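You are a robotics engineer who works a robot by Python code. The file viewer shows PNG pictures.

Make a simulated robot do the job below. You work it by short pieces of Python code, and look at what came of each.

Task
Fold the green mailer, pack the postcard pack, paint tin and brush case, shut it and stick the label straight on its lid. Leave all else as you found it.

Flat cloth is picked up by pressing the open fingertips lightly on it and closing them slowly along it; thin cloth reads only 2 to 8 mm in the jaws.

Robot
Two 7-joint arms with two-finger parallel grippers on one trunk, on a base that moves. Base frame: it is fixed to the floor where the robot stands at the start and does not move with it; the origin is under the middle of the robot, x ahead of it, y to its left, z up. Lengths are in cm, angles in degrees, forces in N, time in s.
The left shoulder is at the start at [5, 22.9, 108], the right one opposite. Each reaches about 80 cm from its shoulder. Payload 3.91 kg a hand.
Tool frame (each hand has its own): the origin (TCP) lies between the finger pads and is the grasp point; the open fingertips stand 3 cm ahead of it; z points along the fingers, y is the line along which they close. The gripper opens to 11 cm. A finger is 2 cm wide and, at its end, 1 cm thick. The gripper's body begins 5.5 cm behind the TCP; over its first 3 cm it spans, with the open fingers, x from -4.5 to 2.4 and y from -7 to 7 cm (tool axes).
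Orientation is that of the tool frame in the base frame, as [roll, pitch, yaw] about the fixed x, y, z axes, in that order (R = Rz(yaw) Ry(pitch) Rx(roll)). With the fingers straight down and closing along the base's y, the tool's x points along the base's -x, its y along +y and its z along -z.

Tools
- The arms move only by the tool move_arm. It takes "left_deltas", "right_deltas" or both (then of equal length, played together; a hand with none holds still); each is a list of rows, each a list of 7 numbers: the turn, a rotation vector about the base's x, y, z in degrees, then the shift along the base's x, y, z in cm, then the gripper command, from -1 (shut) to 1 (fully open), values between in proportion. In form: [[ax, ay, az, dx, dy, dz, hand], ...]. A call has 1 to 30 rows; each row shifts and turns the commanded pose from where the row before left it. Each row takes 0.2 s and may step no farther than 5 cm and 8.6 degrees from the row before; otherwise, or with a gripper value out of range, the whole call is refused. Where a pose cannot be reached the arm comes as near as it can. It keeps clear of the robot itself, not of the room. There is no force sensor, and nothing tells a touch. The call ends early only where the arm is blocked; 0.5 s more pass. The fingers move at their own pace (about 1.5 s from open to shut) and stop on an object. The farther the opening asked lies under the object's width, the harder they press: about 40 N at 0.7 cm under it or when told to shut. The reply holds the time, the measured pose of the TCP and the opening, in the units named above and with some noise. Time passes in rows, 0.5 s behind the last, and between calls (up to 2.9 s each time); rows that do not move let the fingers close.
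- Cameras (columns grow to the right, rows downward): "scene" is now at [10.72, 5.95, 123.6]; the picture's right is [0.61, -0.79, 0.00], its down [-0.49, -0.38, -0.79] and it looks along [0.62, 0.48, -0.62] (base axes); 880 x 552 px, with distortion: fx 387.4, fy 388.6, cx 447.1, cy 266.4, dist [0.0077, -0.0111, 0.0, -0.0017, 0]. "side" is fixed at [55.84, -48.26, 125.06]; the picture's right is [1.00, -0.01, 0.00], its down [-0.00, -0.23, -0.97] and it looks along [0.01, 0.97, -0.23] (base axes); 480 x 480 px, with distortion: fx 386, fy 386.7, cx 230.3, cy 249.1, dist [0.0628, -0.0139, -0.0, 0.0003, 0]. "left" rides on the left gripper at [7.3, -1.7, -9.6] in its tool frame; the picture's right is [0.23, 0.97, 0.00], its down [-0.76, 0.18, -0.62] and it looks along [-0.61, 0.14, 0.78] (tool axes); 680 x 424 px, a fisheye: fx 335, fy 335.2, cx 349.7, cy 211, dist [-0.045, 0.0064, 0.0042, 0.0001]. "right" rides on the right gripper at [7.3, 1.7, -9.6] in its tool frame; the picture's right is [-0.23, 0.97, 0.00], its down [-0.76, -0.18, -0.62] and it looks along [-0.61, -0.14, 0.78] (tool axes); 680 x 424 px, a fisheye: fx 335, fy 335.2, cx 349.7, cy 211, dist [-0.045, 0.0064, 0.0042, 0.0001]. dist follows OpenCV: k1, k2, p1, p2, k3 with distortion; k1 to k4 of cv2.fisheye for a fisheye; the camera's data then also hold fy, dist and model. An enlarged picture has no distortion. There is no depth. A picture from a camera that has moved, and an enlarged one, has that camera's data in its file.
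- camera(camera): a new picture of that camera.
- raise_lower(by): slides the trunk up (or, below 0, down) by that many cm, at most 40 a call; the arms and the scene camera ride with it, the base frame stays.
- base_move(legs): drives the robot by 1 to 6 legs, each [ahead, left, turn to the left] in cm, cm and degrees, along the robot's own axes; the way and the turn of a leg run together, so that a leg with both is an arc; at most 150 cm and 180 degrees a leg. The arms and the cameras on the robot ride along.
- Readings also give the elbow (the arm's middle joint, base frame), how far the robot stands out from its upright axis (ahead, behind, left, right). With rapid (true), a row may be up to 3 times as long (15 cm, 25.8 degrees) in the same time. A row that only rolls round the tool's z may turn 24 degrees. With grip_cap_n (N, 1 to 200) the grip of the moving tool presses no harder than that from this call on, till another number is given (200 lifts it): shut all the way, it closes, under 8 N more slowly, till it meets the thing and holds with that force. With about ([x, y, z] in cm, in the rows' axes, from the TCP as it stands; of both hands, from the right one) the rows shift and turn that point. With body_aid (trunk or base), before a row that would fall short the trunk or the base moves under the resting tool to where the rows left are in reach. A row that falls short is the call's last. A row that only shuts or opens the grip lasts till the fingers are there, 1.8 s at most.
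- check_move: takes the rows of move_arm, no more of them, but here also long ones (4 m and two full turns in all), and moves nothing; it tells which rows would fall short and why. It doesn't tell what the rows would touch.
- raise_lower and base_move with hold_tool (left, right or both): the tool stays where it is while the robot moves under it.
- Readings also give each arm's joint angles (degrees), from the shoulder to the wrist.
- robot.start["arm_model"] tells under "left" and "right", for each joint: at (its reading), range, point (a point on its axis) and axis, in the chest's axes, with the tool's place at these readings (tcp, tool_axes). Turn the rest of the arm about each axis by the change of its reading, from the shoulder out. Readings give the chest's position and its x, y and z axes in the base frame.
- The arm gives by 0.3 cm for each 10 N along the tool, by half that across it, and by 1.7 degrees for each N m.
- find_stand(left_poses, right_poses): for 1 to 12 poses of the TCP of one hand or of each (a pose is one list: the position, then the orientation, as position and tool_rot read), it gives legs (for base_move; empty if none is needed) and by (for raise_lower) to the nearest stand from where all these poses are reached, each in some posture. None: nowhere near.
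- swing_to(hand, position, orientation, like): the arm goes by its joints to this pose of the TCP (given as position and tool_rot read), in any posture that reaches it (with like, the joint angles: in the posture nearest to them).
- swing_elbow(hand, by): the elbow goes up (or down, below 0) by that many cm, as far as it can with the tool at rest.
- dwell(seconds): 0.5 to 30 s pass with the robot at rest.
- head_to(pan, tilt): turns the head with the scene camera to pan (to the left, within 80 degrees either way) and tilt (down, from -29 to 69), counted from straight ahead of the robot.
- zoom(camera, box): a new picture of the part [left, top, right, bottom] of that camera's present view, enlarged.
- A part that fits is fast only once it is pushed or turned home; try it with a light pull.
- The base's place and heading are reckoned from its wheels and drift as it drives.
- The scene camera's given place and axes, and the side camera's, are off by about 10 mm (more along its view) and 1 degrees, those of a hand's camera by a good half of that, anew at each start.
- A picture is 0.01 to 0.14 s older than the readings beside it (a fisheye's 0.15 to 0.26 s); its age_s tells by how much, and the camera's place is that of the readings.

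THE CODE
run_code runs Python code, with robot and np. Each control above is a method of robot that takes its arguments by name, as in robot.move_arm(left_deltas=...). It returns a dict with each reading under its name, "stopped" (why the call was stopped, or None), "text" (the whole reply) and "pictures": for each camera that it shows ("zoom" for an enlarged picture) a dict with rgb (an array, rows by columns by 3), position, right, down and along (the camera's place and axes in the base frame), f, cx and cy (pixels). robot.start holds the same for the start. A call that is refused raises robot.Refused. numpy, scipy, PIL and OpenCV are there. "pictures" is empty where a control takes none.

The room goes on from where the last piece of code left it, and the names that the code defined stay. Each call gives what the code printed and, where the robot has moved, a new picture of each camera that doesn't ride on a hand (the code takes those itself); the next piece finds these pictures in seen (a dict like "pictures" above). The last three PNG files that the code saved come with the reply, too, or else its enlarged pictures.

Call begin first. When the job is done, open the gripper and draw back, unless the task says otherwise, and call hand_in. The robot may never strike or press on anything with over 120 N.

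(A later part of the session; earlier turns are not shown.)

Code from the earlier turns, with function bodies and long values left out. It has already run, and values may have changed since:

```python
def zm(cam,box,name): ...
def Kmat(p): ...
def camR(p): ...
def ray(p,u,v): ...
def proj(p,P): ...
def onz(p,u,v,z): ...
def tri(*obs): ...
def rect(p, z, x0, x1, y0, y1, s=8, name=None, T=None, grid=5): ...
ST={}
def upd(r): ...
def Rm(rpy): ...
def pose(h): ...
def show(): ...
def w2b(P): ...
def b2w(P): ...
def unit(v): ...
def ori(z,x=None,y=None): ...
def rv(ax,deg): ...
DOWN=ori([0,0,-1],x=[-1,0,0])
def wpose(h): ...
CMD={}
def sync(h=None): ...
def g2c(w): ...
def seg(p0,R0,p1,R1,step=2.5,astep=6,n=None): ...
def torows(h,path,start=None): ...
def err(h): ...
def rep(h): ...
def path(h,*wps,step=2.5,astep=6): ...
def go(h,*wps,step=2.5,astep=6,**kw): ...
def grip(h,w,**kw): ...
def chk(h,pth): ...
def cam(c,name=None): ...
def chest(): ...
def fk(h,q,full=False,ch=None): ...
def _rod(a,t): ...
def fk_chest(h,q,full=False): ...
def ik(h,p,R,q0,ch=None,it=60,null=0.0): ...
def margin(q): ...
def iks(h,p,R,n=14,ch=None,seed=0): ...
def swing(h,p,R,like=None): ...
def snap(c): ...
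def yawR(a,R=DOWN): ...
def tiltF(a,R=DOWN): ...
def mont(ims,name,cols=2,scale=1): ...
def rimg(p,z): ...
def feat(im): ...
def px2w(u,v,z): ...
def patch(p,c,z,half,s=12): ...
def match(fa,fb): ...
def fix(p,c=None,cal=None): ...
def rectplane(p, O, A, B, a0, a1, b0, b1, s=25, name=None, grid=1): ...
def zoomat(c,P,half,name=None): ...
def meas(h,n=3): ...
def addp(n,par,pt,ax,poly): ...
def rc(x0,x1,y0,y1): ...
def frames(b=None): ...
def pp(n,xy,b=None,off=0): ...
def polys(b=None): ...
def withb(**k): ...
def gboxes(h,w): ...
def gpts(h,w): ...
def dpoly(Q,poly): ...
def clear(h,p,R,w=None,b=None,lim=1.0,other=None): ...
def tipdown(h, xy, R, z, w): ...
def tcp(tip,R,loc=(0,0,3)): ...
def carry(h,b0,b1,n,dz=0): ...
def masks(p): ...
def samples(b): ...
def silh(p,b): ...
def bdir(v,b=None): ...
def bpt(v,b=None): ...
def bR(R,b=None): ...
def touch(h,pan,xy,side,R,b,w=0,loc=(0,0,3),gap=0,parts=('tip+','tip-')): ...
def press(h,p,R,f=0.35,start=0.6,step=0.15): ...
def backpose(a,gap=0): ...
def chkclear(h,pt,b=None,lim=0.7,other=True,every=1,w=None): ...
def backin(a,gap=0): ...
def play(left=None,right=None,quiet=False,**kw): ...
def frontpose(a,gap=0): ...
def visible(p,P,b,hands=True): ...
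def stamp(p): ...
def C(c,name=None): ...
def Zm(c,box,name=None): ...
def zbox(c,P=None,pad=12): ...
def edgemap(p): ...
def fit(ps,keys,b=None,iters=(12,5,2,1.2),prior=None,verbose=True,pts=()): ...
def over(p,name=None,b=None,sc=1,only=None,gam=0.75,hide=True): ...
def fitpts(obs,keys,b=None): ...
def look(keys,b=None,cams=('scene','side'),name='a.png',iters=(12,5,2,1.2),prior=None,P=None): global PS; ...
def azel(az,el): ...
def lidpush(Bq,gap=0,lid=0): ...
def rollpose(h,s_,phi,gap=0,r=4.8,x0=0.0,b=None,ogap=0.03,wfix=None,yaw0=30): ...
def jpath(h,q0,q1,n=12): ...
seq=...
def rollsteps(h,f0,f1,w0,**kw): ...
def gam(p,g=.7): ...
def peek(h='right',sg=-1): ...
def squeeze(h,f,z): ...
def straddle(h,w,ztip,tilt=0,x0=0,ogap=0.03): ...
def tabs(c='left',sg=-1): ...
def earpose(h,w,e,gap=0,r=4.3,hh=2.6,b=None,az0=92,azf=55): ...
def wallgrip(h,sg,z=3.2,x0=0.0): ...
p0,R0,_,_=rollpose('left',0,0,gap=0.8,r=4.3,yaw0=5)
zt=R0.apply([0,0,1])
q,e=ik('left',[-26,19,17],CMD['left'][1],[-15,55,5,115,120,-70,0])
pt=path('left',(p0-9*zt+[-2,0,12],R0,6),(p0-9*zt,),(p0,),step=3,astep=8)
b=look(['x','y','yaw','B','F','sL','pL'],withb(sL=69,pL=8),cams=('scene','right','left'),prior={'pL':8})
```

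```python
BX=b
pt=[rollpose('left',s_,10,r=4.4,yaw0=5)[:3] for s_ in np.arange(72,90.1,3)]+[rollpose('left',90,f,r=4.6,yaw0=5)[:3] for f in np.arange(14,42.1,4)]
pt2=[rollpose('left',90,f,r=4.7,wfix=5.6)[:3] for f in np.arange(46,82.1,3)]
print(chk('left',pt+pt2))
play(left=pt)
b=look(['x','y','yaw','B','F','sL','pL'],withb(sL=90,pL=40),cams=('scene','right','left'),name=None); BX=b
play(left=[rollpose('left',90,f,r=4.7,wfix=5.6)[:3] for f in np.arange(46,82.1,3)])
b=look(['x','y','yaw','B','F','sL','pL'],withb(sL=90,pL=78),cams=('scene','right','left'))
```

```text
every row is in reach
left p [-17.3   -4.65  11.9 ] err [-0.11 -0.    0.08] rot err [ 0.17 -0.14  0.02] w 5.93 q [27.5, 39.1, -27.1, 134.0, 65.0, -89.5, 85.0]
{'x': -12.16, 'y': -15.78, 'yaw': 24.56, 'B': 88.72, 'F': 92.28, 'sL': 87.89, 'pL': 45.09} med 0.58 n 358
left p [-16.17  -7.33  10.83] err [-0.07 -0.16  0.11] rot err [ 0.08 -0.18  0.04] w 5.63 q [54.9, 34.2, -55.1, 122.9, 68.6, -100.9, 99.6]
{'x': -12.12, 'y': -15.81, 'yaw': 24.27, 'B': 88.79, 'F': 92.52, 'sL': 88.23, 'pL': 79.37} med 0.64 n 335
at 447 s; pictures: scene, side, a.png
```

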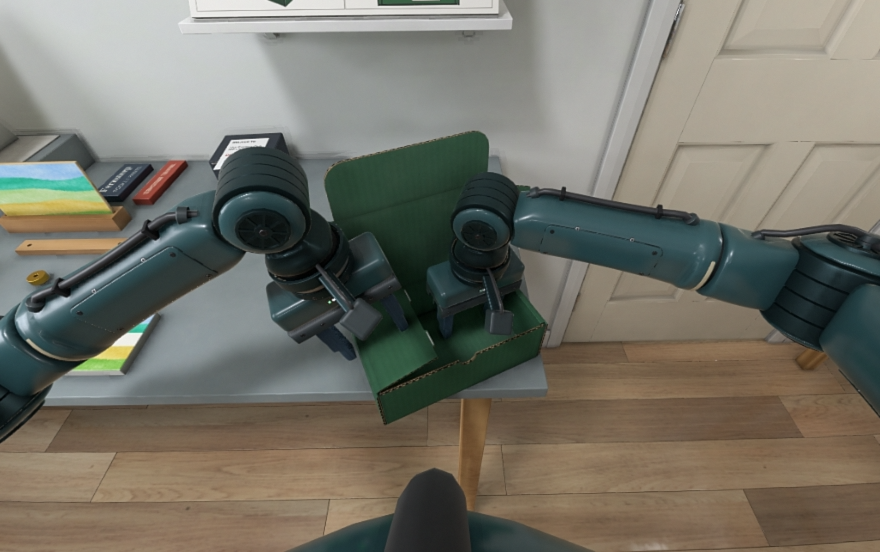

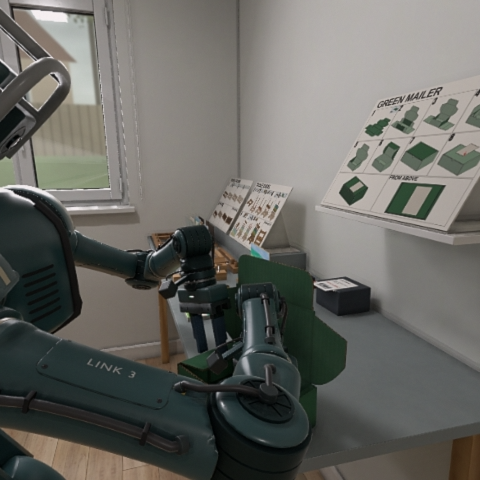

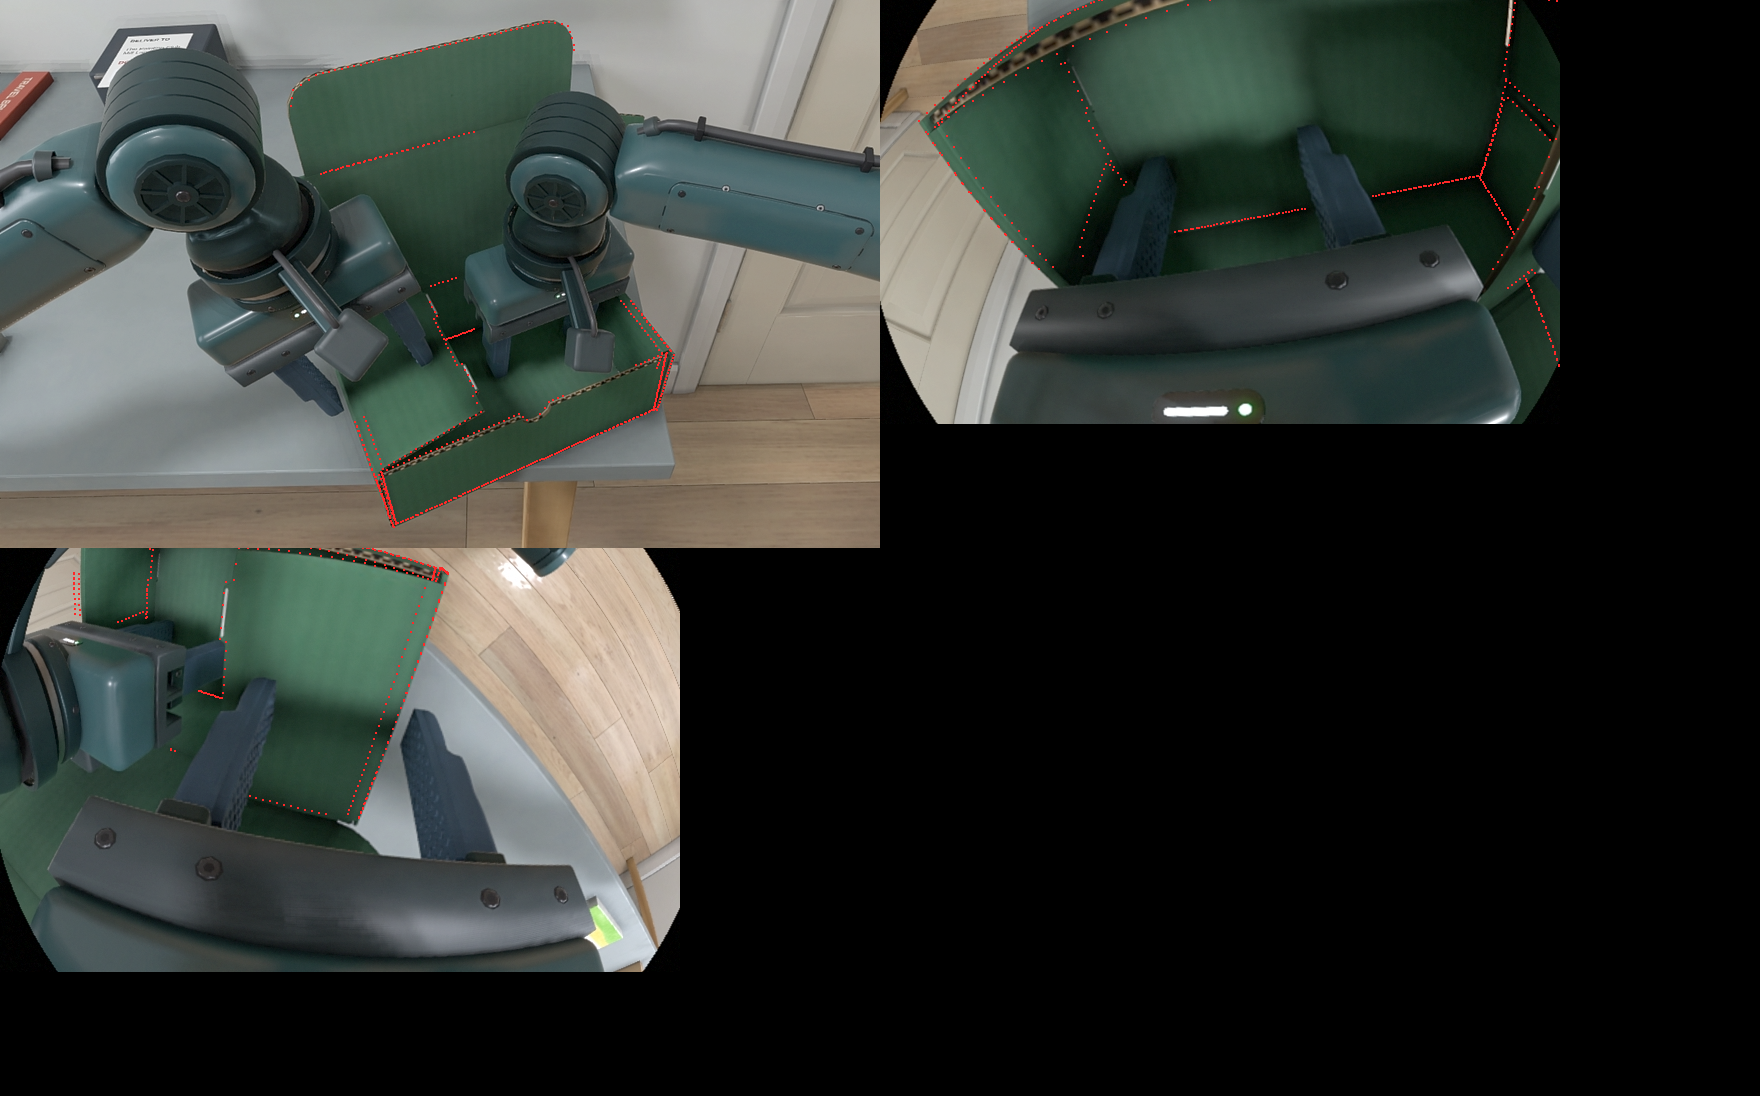

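```python
BX=dict(b,F=91.5)
play(left=[rollpose('left',90,82,r=5.1,wfix=6.0,gap=0.15)[:3]]*2+[rollpose('left',90,82,r=5.6,wfix=6.4,gap=0.1)[:3]]*2,grip_cap_n=32)
pt=rollsteps('left',84,146,6.4,r=5.6); print([float(e[2]) for e in pt]); chkclear('left',pt[-1:],withb(sL=90,pL=100,iL=45))
play(left=pt)
b=look(['x','y','yaw','B','F','sL','pL','iL'],withb(sL=90,pL=122,iL=15),cams=('scene','right','left'),prior={'pL':10,'iL':20},name=None)
peek('left',1); rep('right')
```

```text
left p [-15.85  -7.7   10.8 ] err [-0.04 -0.08 -0.05] rot err [-0.01 -0.22 -0.27] w 6.43 q [55.4, 33.3, -55.3, 122.1, 68.5, -101.0, 99.2]
[6.4, 6.4, 6.4, 6.4, 6.4, 6.4, 6.4, 6.4, 6.4, 6.4, 6.06, 6.06, 5.69, 5.69, 5.3, 5.3, 4.93, 4.93, 4.58, 4.58, 4.2, 4.2]
clear: {('tip+', 'eFL'): (0.33, 0), ('tip+', 'eBL'): (0.23, 0), ('tip+', 'sL'): (0.03, 0), ('fin+', 'eFL'): (0.53, 0), ('fin+', 'eBL'): (0.43, 0), ('fin+', 'sL'): (0.24, 0), ('fin+', 'pL'): (0.36, 0), ('tip-', 'iL'): (0.22, 0)} | every row is in reach
left p [-15.79  -7.53   6.1 ] err [ 0.08 -0.03  0.23] rot err [ 0.13 -0.05  0.33] w 4.17 q [58.7, 30.6, -66.6, 115.3, 67.1, -102.4, 100.5]
{'x': -12.13, 'y': -15.81, 'yaw': 24.53, 'B': 88.75, 'F': 91.78, 'sL': 89.04, 'pL': 134.65, 'iL': 3.72} med 0.64 n 290
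right p [ -8.72 -19.35   3.46] err [-0.05  0.15  0.71] rot err [ 0.08 -0.18  0.02] w 5.96 q [70.7, 21.9, -81.9, 96.7, 67.1, -88.0, 48.5]
at 452 s; pictures: scene, side, a.png
```

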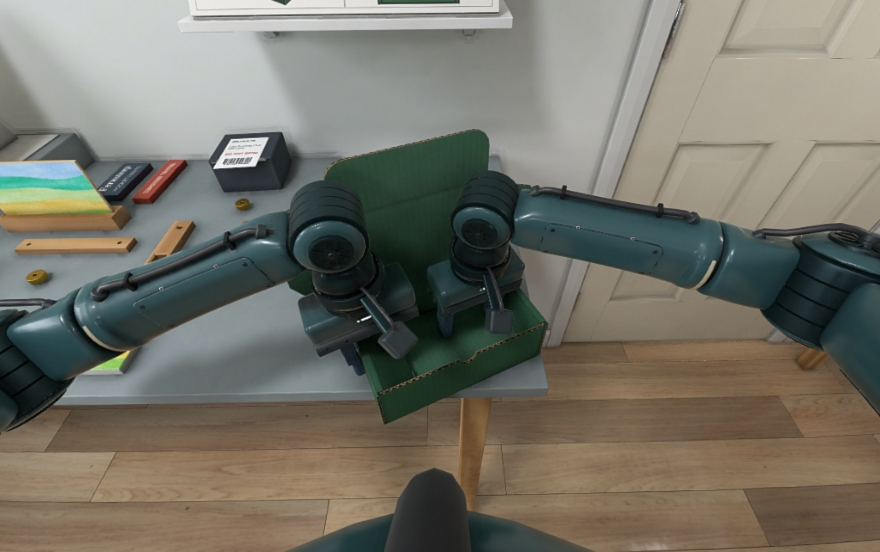

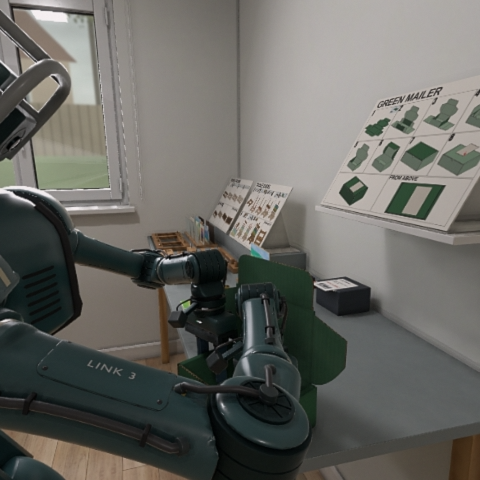

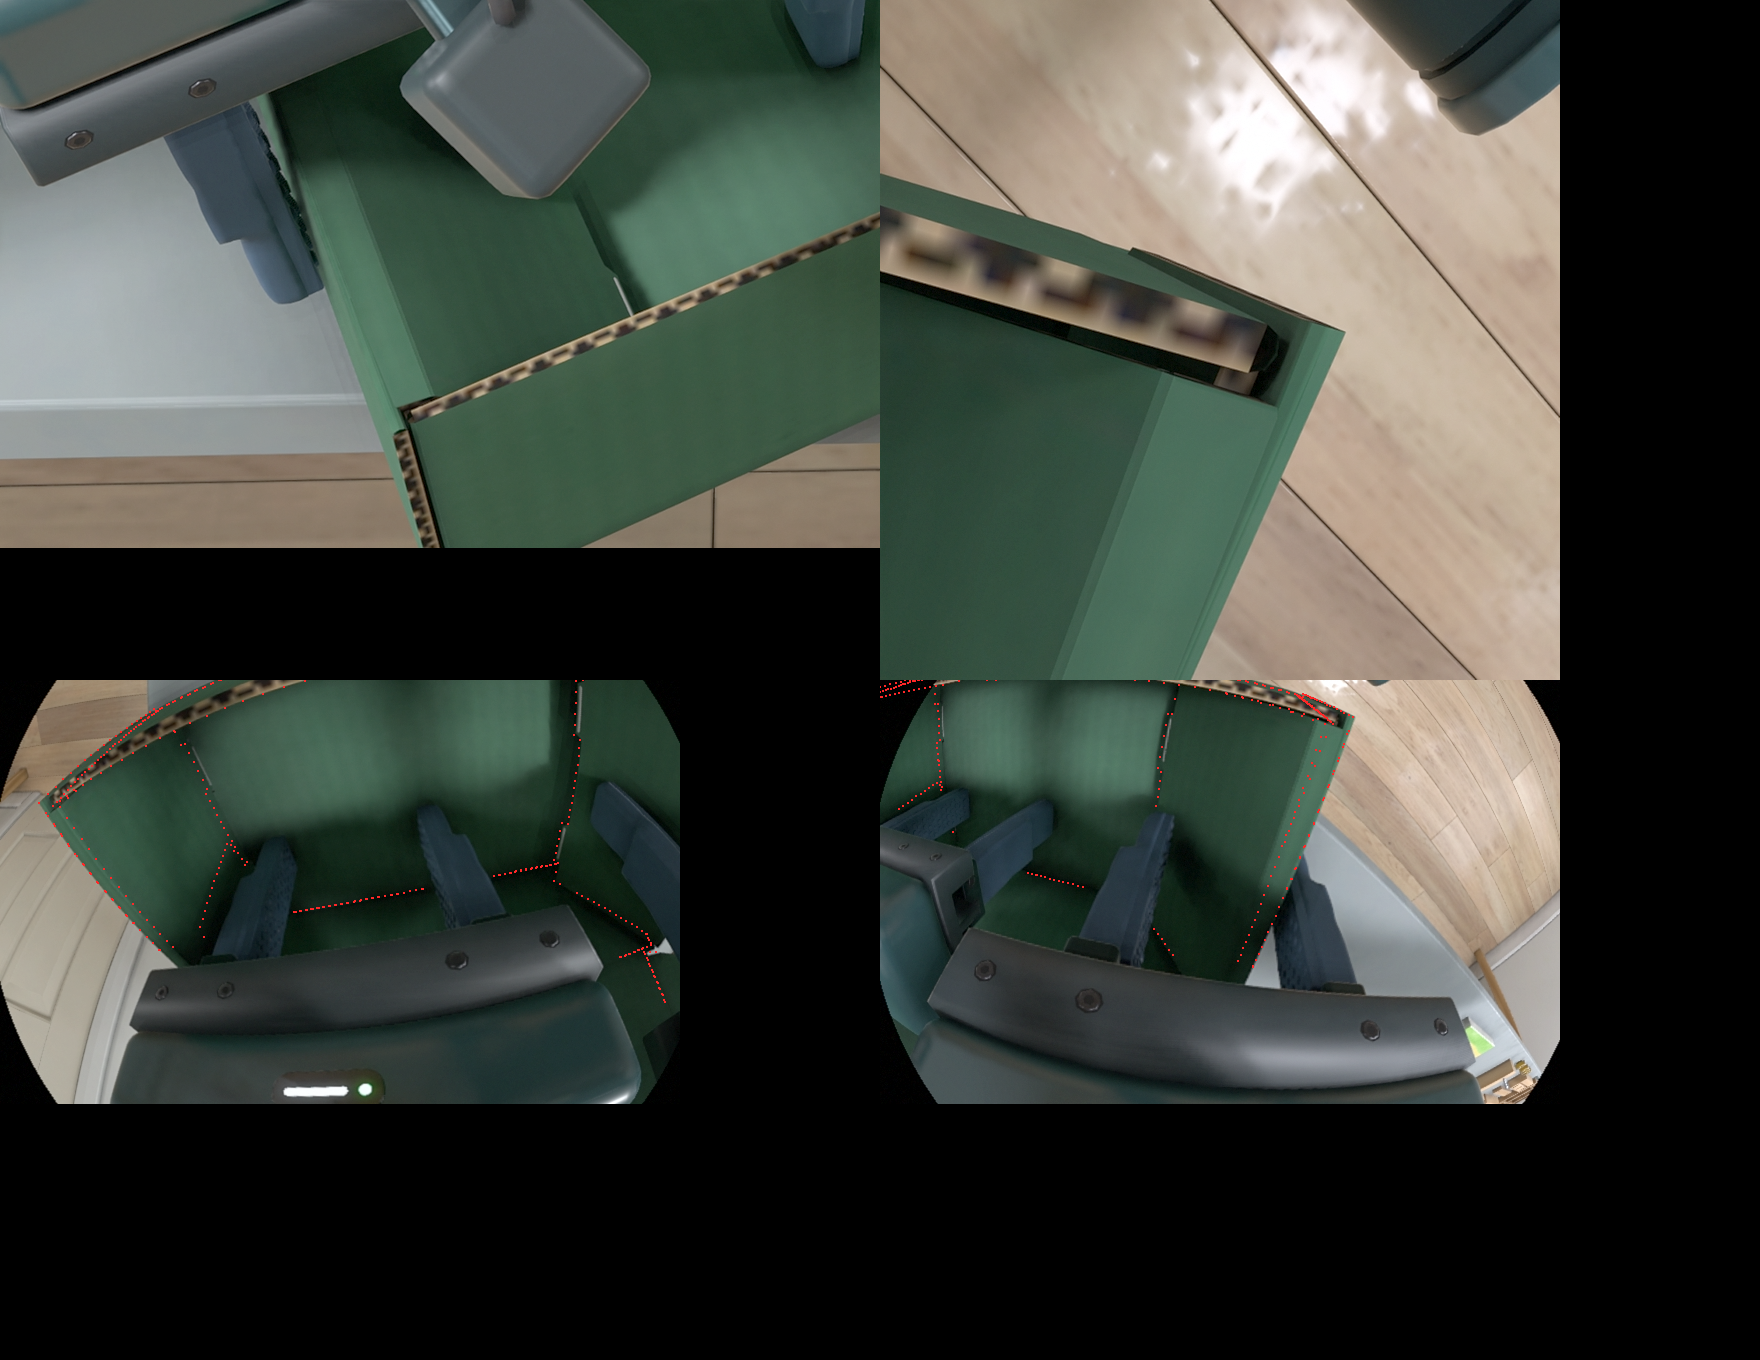

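```python
BX=dict(b,F=91.5)
for w,z,t in((3.85,2.35,2),(3.5,1.9,1),(3.1,1.65,0),(2.7,1.65,0),(2.3,1.8,0),(1.9,1.9,0),(1.5,1.95,0)):
    play(left=[straddle('left',w,z,t,ogap=0.06)]*3)
    if ST['left_grip_width']>w+0.45: break
b=look(['x','y','yaw','B','F','sL','pL','iL'],withb(sL=90,pL=100,iL=72),cams=('scene','right','left'),prior={'pL':10,'iL':20},name=None)
peek('left',1); rep('right')
```

```text
left p [-15.87  -7.36   5.41] err [0.09 0.06 0.13] rot err [ 0.22 -0.23 -0.03] w 3.74 q [59.5, 30.3, -69.0, 114.4, 66.9, -102.4, 101.0]
left p [-15.95  -7.33   5.04] err [ 0.06 -0.02  0.17] rot err [ 0.03 -0.31  0.06] w 3.52 q [59.4, 30.0, -69.5, 113.9, 66.7, -102.7, 101.0]
left p [-16.05  -7.1    4.57] err [ 0.01  0.08 -0.08] rot err [ 0.04 -0.09 -0.03] w 2.77 q [61.6, 30.5, -72.4, 113.3, 68.3, -101.3, 101.6]
left p [-16.16  -7.12   4.69] err [-0.01 -0.12  0.04] rot err [-0.18 -0.08 -0.03] w 2.75 q [61.4, 30.8, -72.2, 113.6, 68.3, -101.2, 101.6]
left p [-16.26  -6.91   4.6 ] err [-0.03 -0.09 -0.2 ] rot err [-0.64 -0.29  0.07] w 2.43 q [61.2, 31.3, -72.0, 114.3, 68.3, -100.8, 101.6]
left p [-16.2   -6.8    4.87] err [ 0.12 -0.16 -0.03] rot err [-0.6  -0.38 -0.04] w 2.02 q [61.2, 31.8, -71.8, 114.9, 68.3, -100.9, 101.7]
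left p [-16.44  -6.6    4.91] err [-0.04 -0.15 -0.04] rot err [-0.69 -0.42 -0.04] w 1.73 q [61.1, 32.1, -71.7, 115.2, 68.4, -100.8, 101.7]
{'x': -12.03, 'y': -15.96, 'yaw': 24.65, 'B': 88.78, 'F': 92.24, 'sL': 87.72, 'pL': 63.94, 'iL': 105.2} med 0.58 n 276
right p [ -8.7  -19.37   3.46] err [-0.03  0.13  0.71] rot err [0.   0.   0.32] w 5.99 q [70.5, 21.9, -82.1, 96.7, 67.0, -87.8, 48.3]
at 460 s; pictures: scene, side, a.png
```

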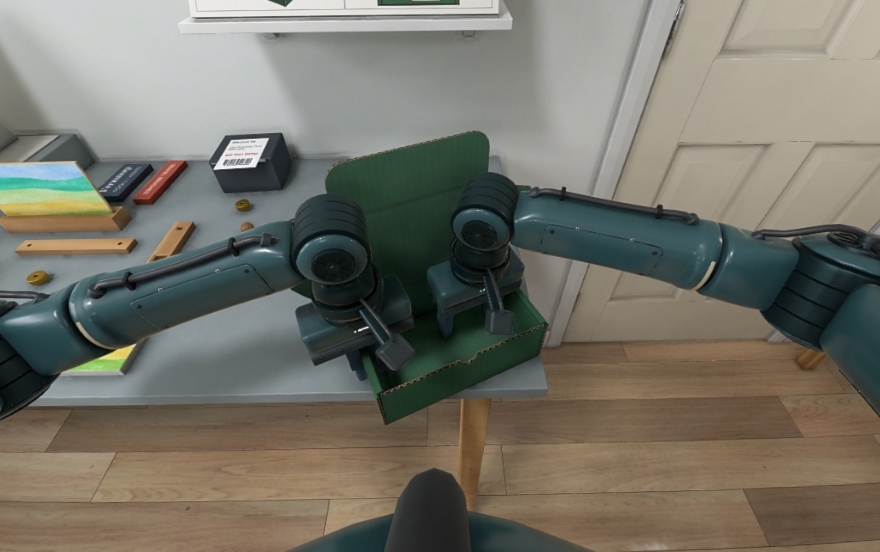

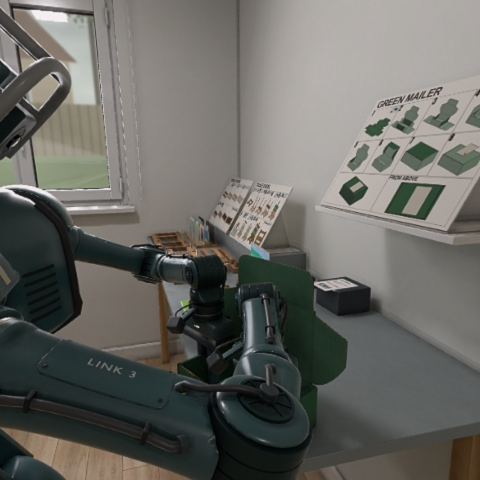

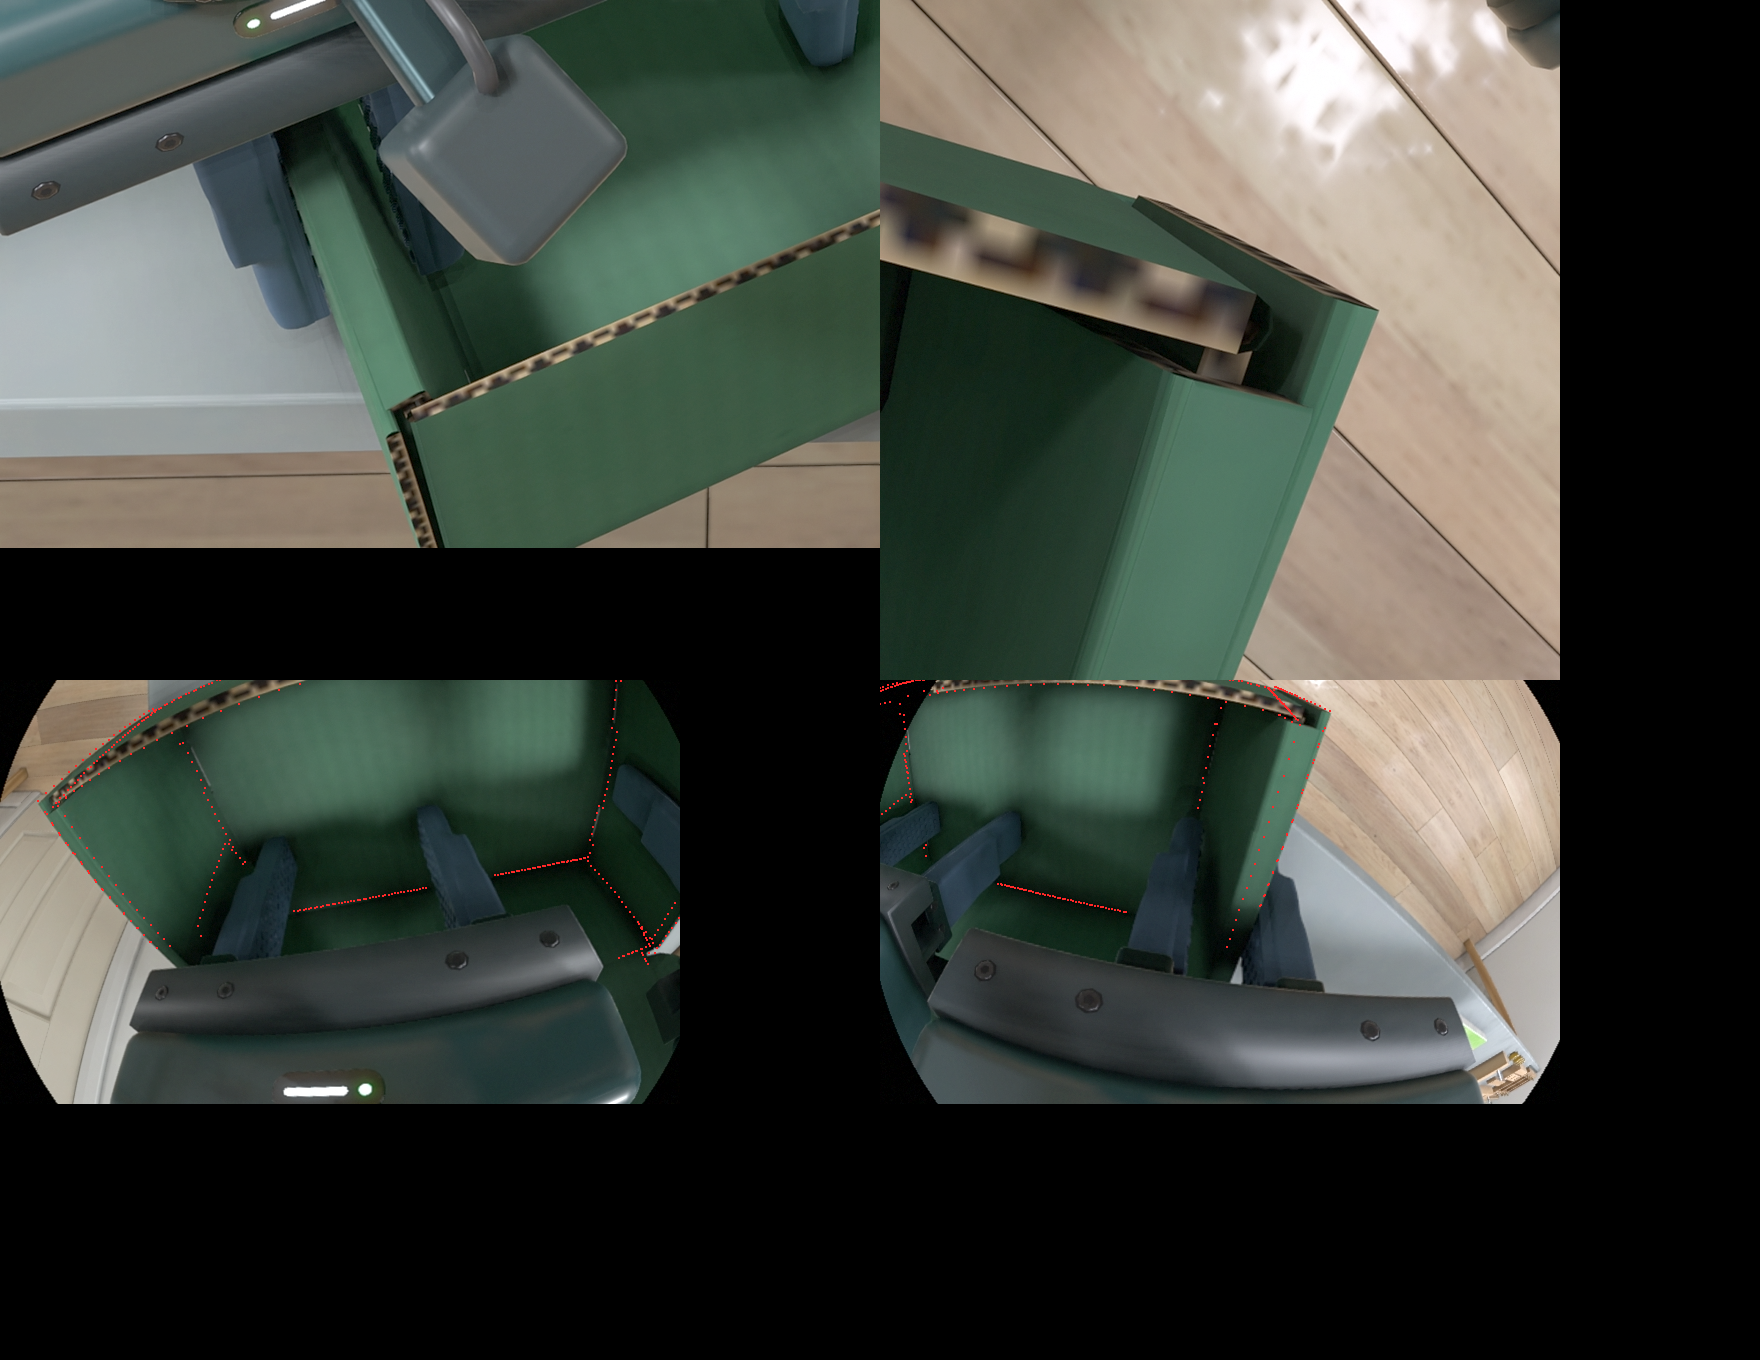

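```python
BX=dict(b,F=91.5)
for w,z in((1.1,1.95),(0.65,1.9)):
    p,R,_=straddle('left',max(w,0.9),z,0,ogap=0.03); play(left=[(p,R,w)]*3)
T0=tabs('right',1)
play(left=[(p,R,0.3)]*2)
play(left=[(p+[0,0,-0.2],R),(p+[0,0,-0.4],R)])
play(left=[(p+[0,0,-0.45],R,0.3)]*3,grip_cap_n=9)
play(left=[(p+[0,0,-0.6],R),(p+[0,0,-0.8],R),(p+[0,0,-1.0],R)])
T1=tabs('right',1)
mont([gam(z,.5) for z in T0+T1],'a.png')
```

```text
left p [-16.34  -6.55   5.15] err [ 0.05 -0.1   0.2 ] rot err [-0.23 -0.22 -0.05] w 1.29 q [61.3, 32.0, -71.8, 115.0, 68.7, -101.4, 101.7]
left p [-16.44  -6.29   4.93] err [-0.01  0.07  0.03] rot err [ 0.04 -0.09 -0.15] w 0.89 q [61.4, 32.1, -71.8, 115.1, 68.7, -101.6, 101.7]
left p [-16.43  -6.31   4.93] err [-0.    0.05  0.03] rot err [ 0.18  0.08 -0.05] w 0.87 q [61.4, 31.9, -71.9, 115.0, 68.8, -101.9, 101.8]
left p [-16.43  -6.31   4.93] err [-0.    0.05  0.43] rot err [ 0.18  0.08 -0.05] w 0.9 q [61.4, 31.9, -71.8, 114.9, 68.7, -101.8, 101.7]
left p [-16.45  -6.37   4.83] err [-0.02 -0.01  0.38] rot err [-0.01 -0.22 -0.15] w 0.94 q [61.2, 32.0, -71.8, 114.9, 68.6, -101.6, 101.6]
left p [-16.44  -6.35   4.36] err [-0.01  0.01  0.46] rot err [ 0.08 -0.18 -0.15] w 0.95 q [60.8, 32.0, -72.2, 114.6, 68.0, -101.2, 101.3]
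at 465 s; pictures: scene, side, a.png
```

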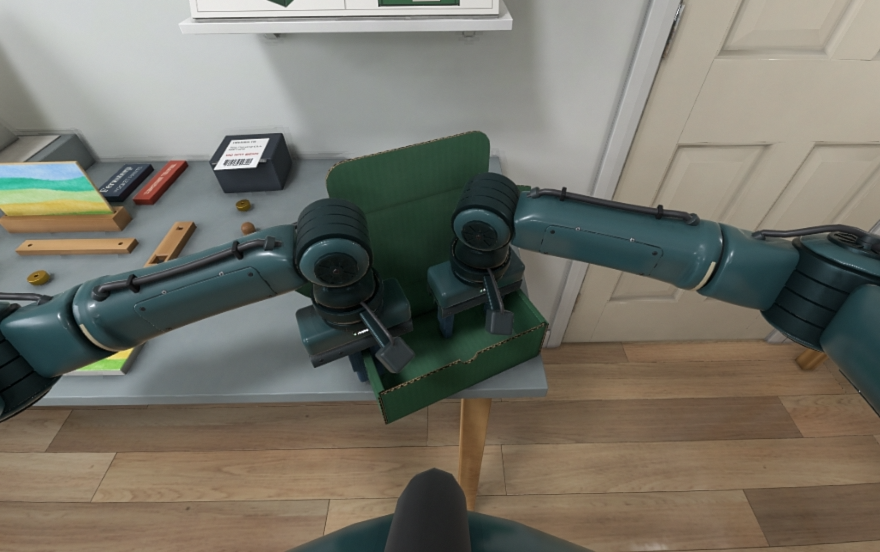

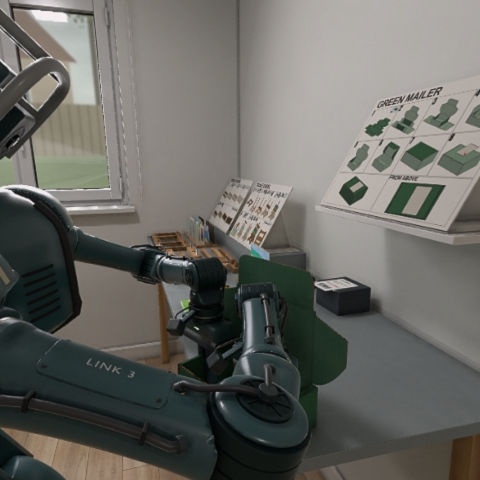

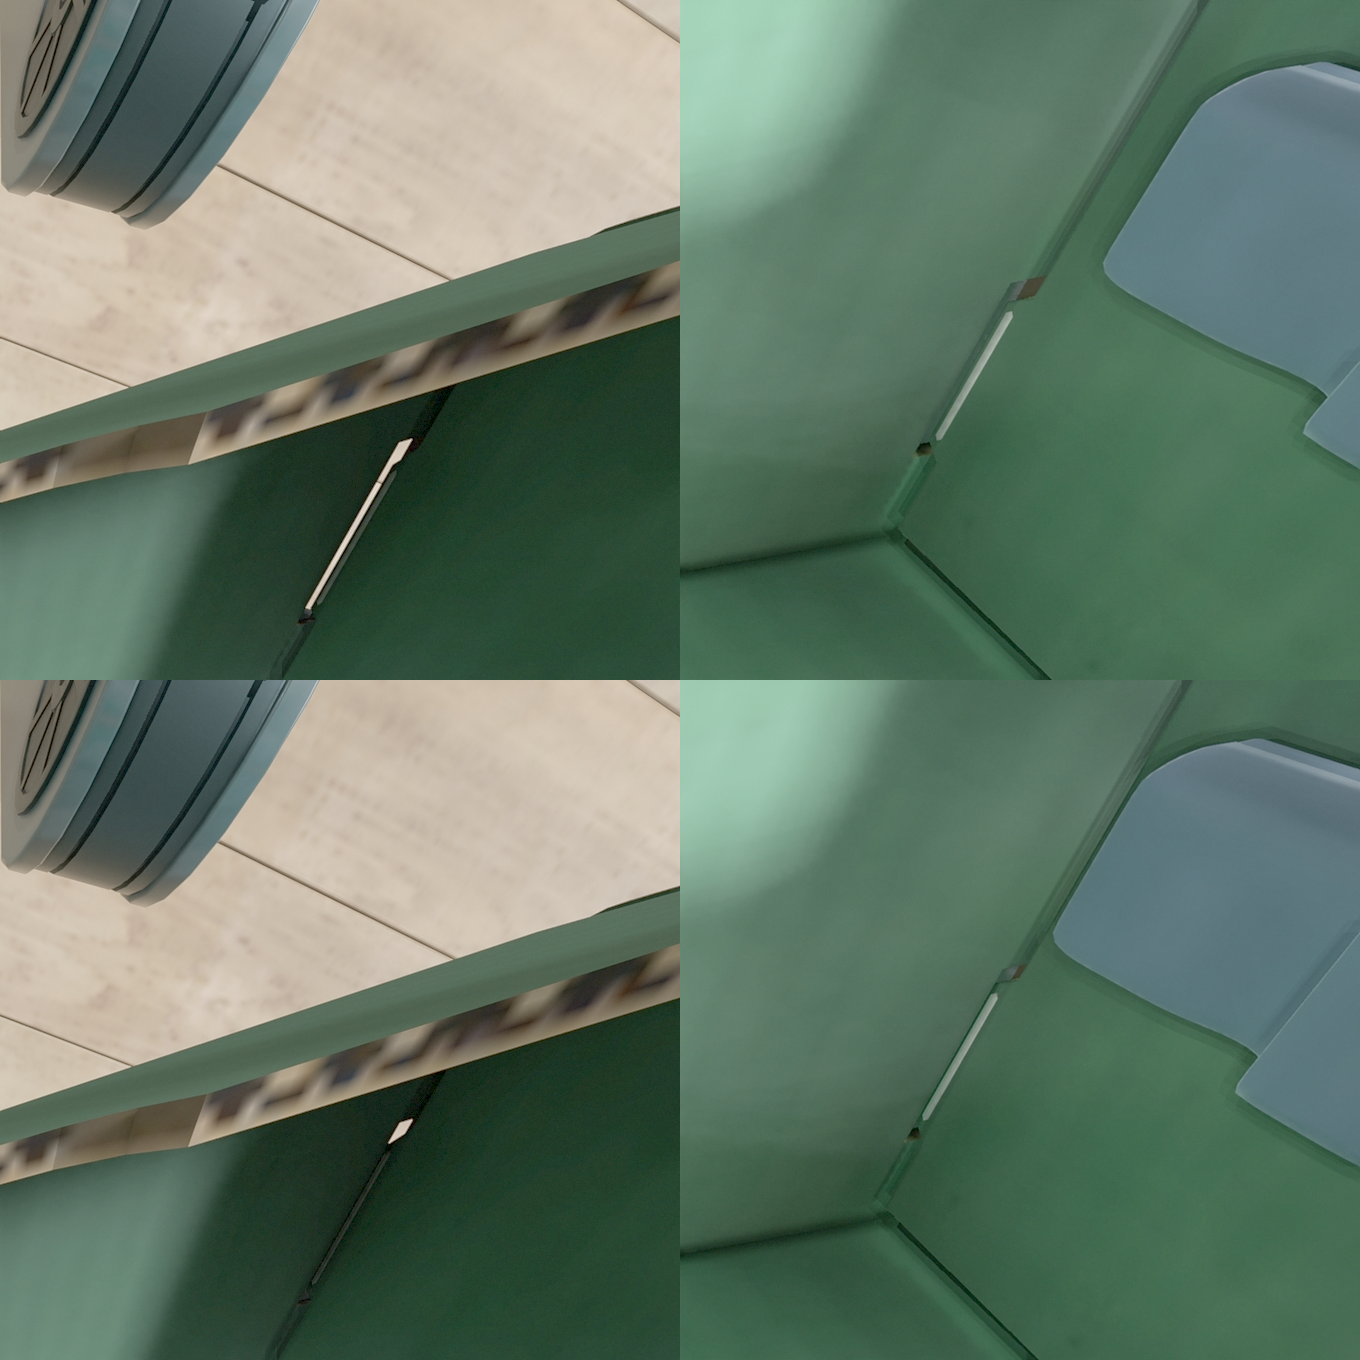

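```python
play(left=[(p+[0,0,-0.6],R,0.3),(p+[0,0,-0.6],R,1.7),(p+[0,0,-0.6],R,1.7)])
play(left=[(p+[0,0,-0.6],R,2.6)]*2)
T0=tabs('right',1)
b=look(['x','y','yaw','B','F','sL','iL'],withb(sL=89.5,pL=90,iL=89),cams=('scene','right','left'),name='b.png')
mont([gam(z,.5) for z in T0],'a.png')
```

```text
left p [-16.47  -6.57   4.33] err [-0.04 -0.21  0.03] rot err [ 0.03 -0.31 -0.15] w 1.68 q [60.7, 31.9, -72.3, 114.7, 67.7, -101.0, 101.5]
left p [-16.48  -6.6    4.34] err [-0.05 -0.24  0.04] rot err [-0.06 -0.36 -0.15] w 2.6 q [60.7, 31.9, -72.3, 114.7, 67.7, -101.0, 101.5]
{'x': -12.01, 'y': -15.94, 'yaw': 24.78, 'B': 88.84, 'F': 91.92, 'sL': 87.39, 'iL': 89.13} med 0.75 n 263
at 467 s; pictures: scene, side, b.png, a.png
```

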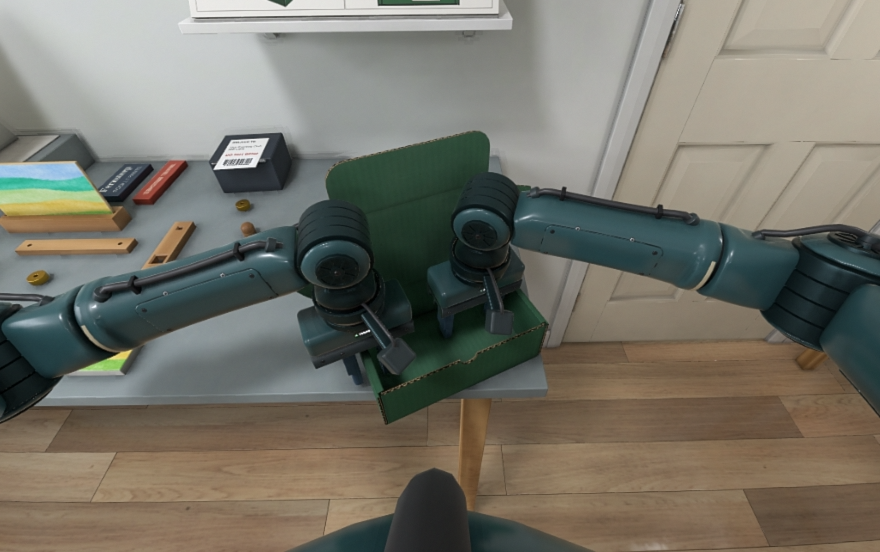

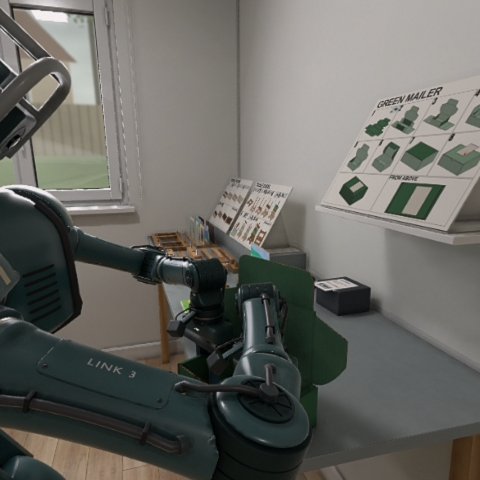

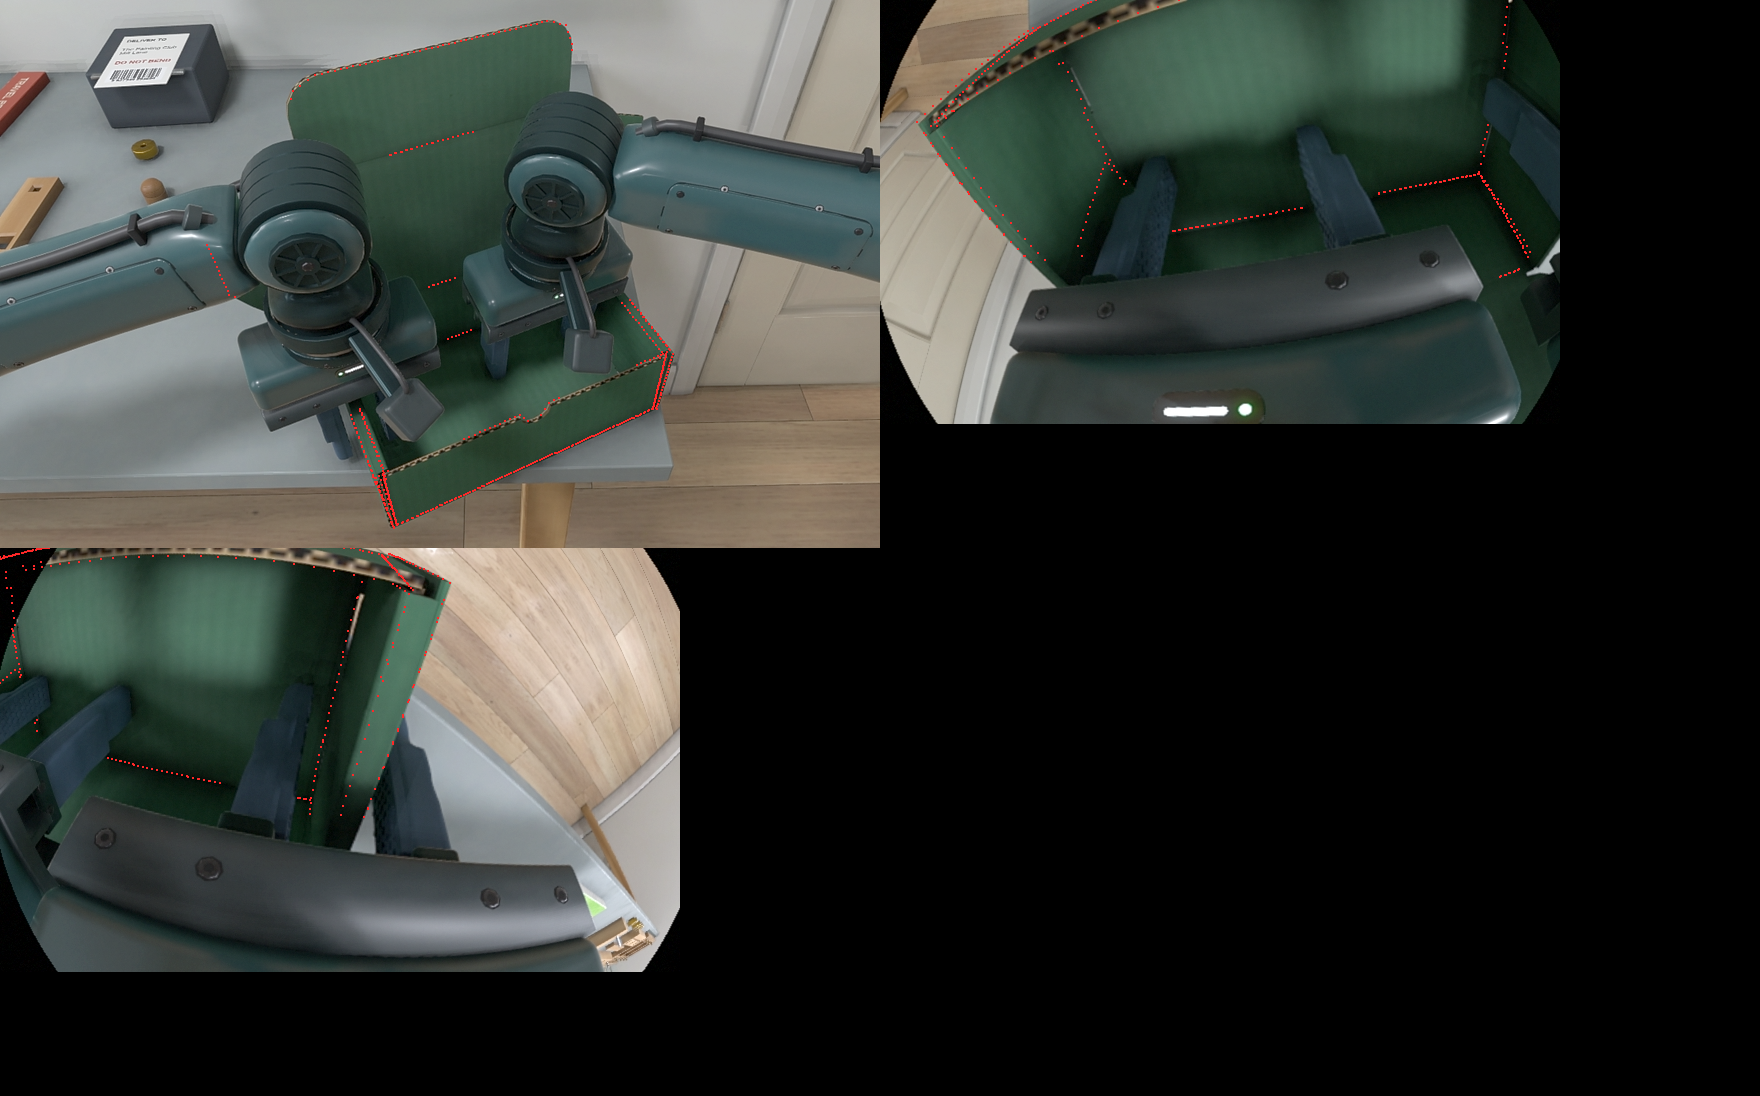

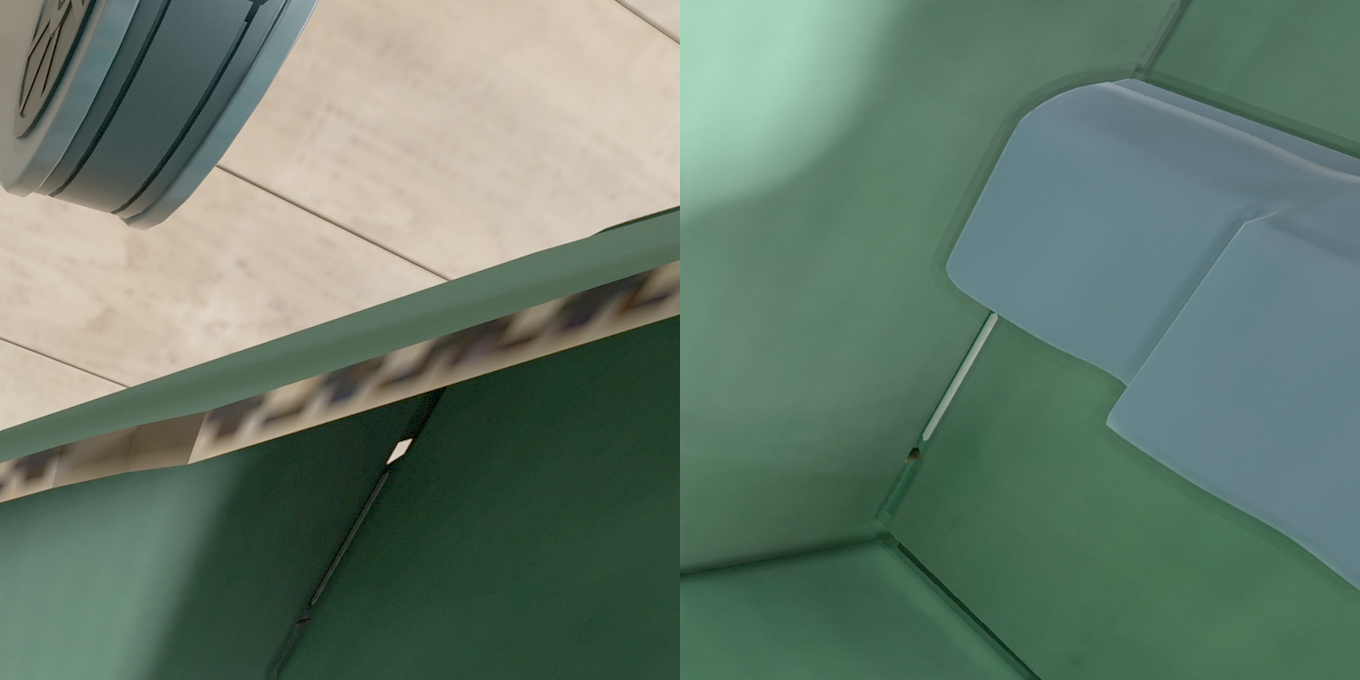

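```python
BX=dict(b,sL=89,pL=90,iL=90,F=91.3)
go('left',(p+[0,0,7.5],R),step=2)
pp_=bpt([0.5,9.5,7.4+3])
go('left',(pp_+[0,0,1.2],R,0),step=1); grip('left',0,grip_cap_n=30)
for dz in (0.2,0,-0.2,-0.4,-0.6):
    go('left',(pp_+[0,0,dz],R),quiet=True); e=err('left')[0]; print(dz,wpose('left')[0][2]-3,e)
    if e[2]>0.42: break
go('left',(pp_+[0,0,2],R,2.8),step=1)
T0=tabs('right',1); mont([gam(z,.5) for z in T0],'a.png')
p,R=CMD['right']
pt=path('right',(p+[0,0,2],),(p+[-1,0,10],),([-18,-38,18],DOWN),step=2.5)
chkclear('right',pt); play(right=pt)
b=look(['x','y','yaw','B','F','sL','sR'],cams=('scene','left'),name='b.png')
```

```text
left p [-16.21  -6.59  12.38] err [ 0.22 -0.23 -0.02] rot err [-0.06 -0.36 -0.15] w 2.6 q [77.6, 32.9, -75.8, 116.3, 83.7, -101.1, 106.3]
left p [-15.43  -7.22  11.52] err [ 0.1  -0.11 -0.08] rot err [ 0.08 -0.18 -0.05] w 1.35 q [77.0, 31.3, -76.7, 113.9, 82.2, -100.4, 105.4]
left p [-15.38  -7.22  11.54] err [ 0.15 -0.12 -0.06] rot err [ 0.31  0.03 -0.05] w 0.02 q [77.0, 31.2, -76.6, 113.5, 82.5, -100.5, 105.3]
0.2 7.609999999999999 [ 0.04 -0.21  0.01]
0 7.52000000000001 [ 0.1  -0.22  0.12]
-0.2 7.290000000000006 [ 0.09 -0.17  0.09]
-0.4 7.280000000000001 [ 0.09 -0.16  0.28]
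-0.6 7.240000000000009 [ 0.08 -0.17  0.44]
left p [-15.5   -7.22  12.44] err [ 0.04 -0.12  0.04] rot err [ 0.04 -0.09 -0.05] w 2.78 q [77.5, 31.4, -75.6, 114.0, 83.3, -101.3, 105.4]
clear: {} | every row is in reach
right p [-18.2  -38.07  17.94] err [-0.2  -0.07 -0.06] rot err [-0.1 -0.1 -0.2] w 6.0 q [81.8, 57.7, -67.6, 125.2, 95.5, -105.2, 67.1]
{'x': -12.31, 'y': -15.48, 'yaw': 24.75, 'B': 88.69, 'F': 90.84, 'sL': 87.57, 'sR': 89.79} med 0.44 n 331
at 478 s; pictures: scene, side, a.png, b.png
```

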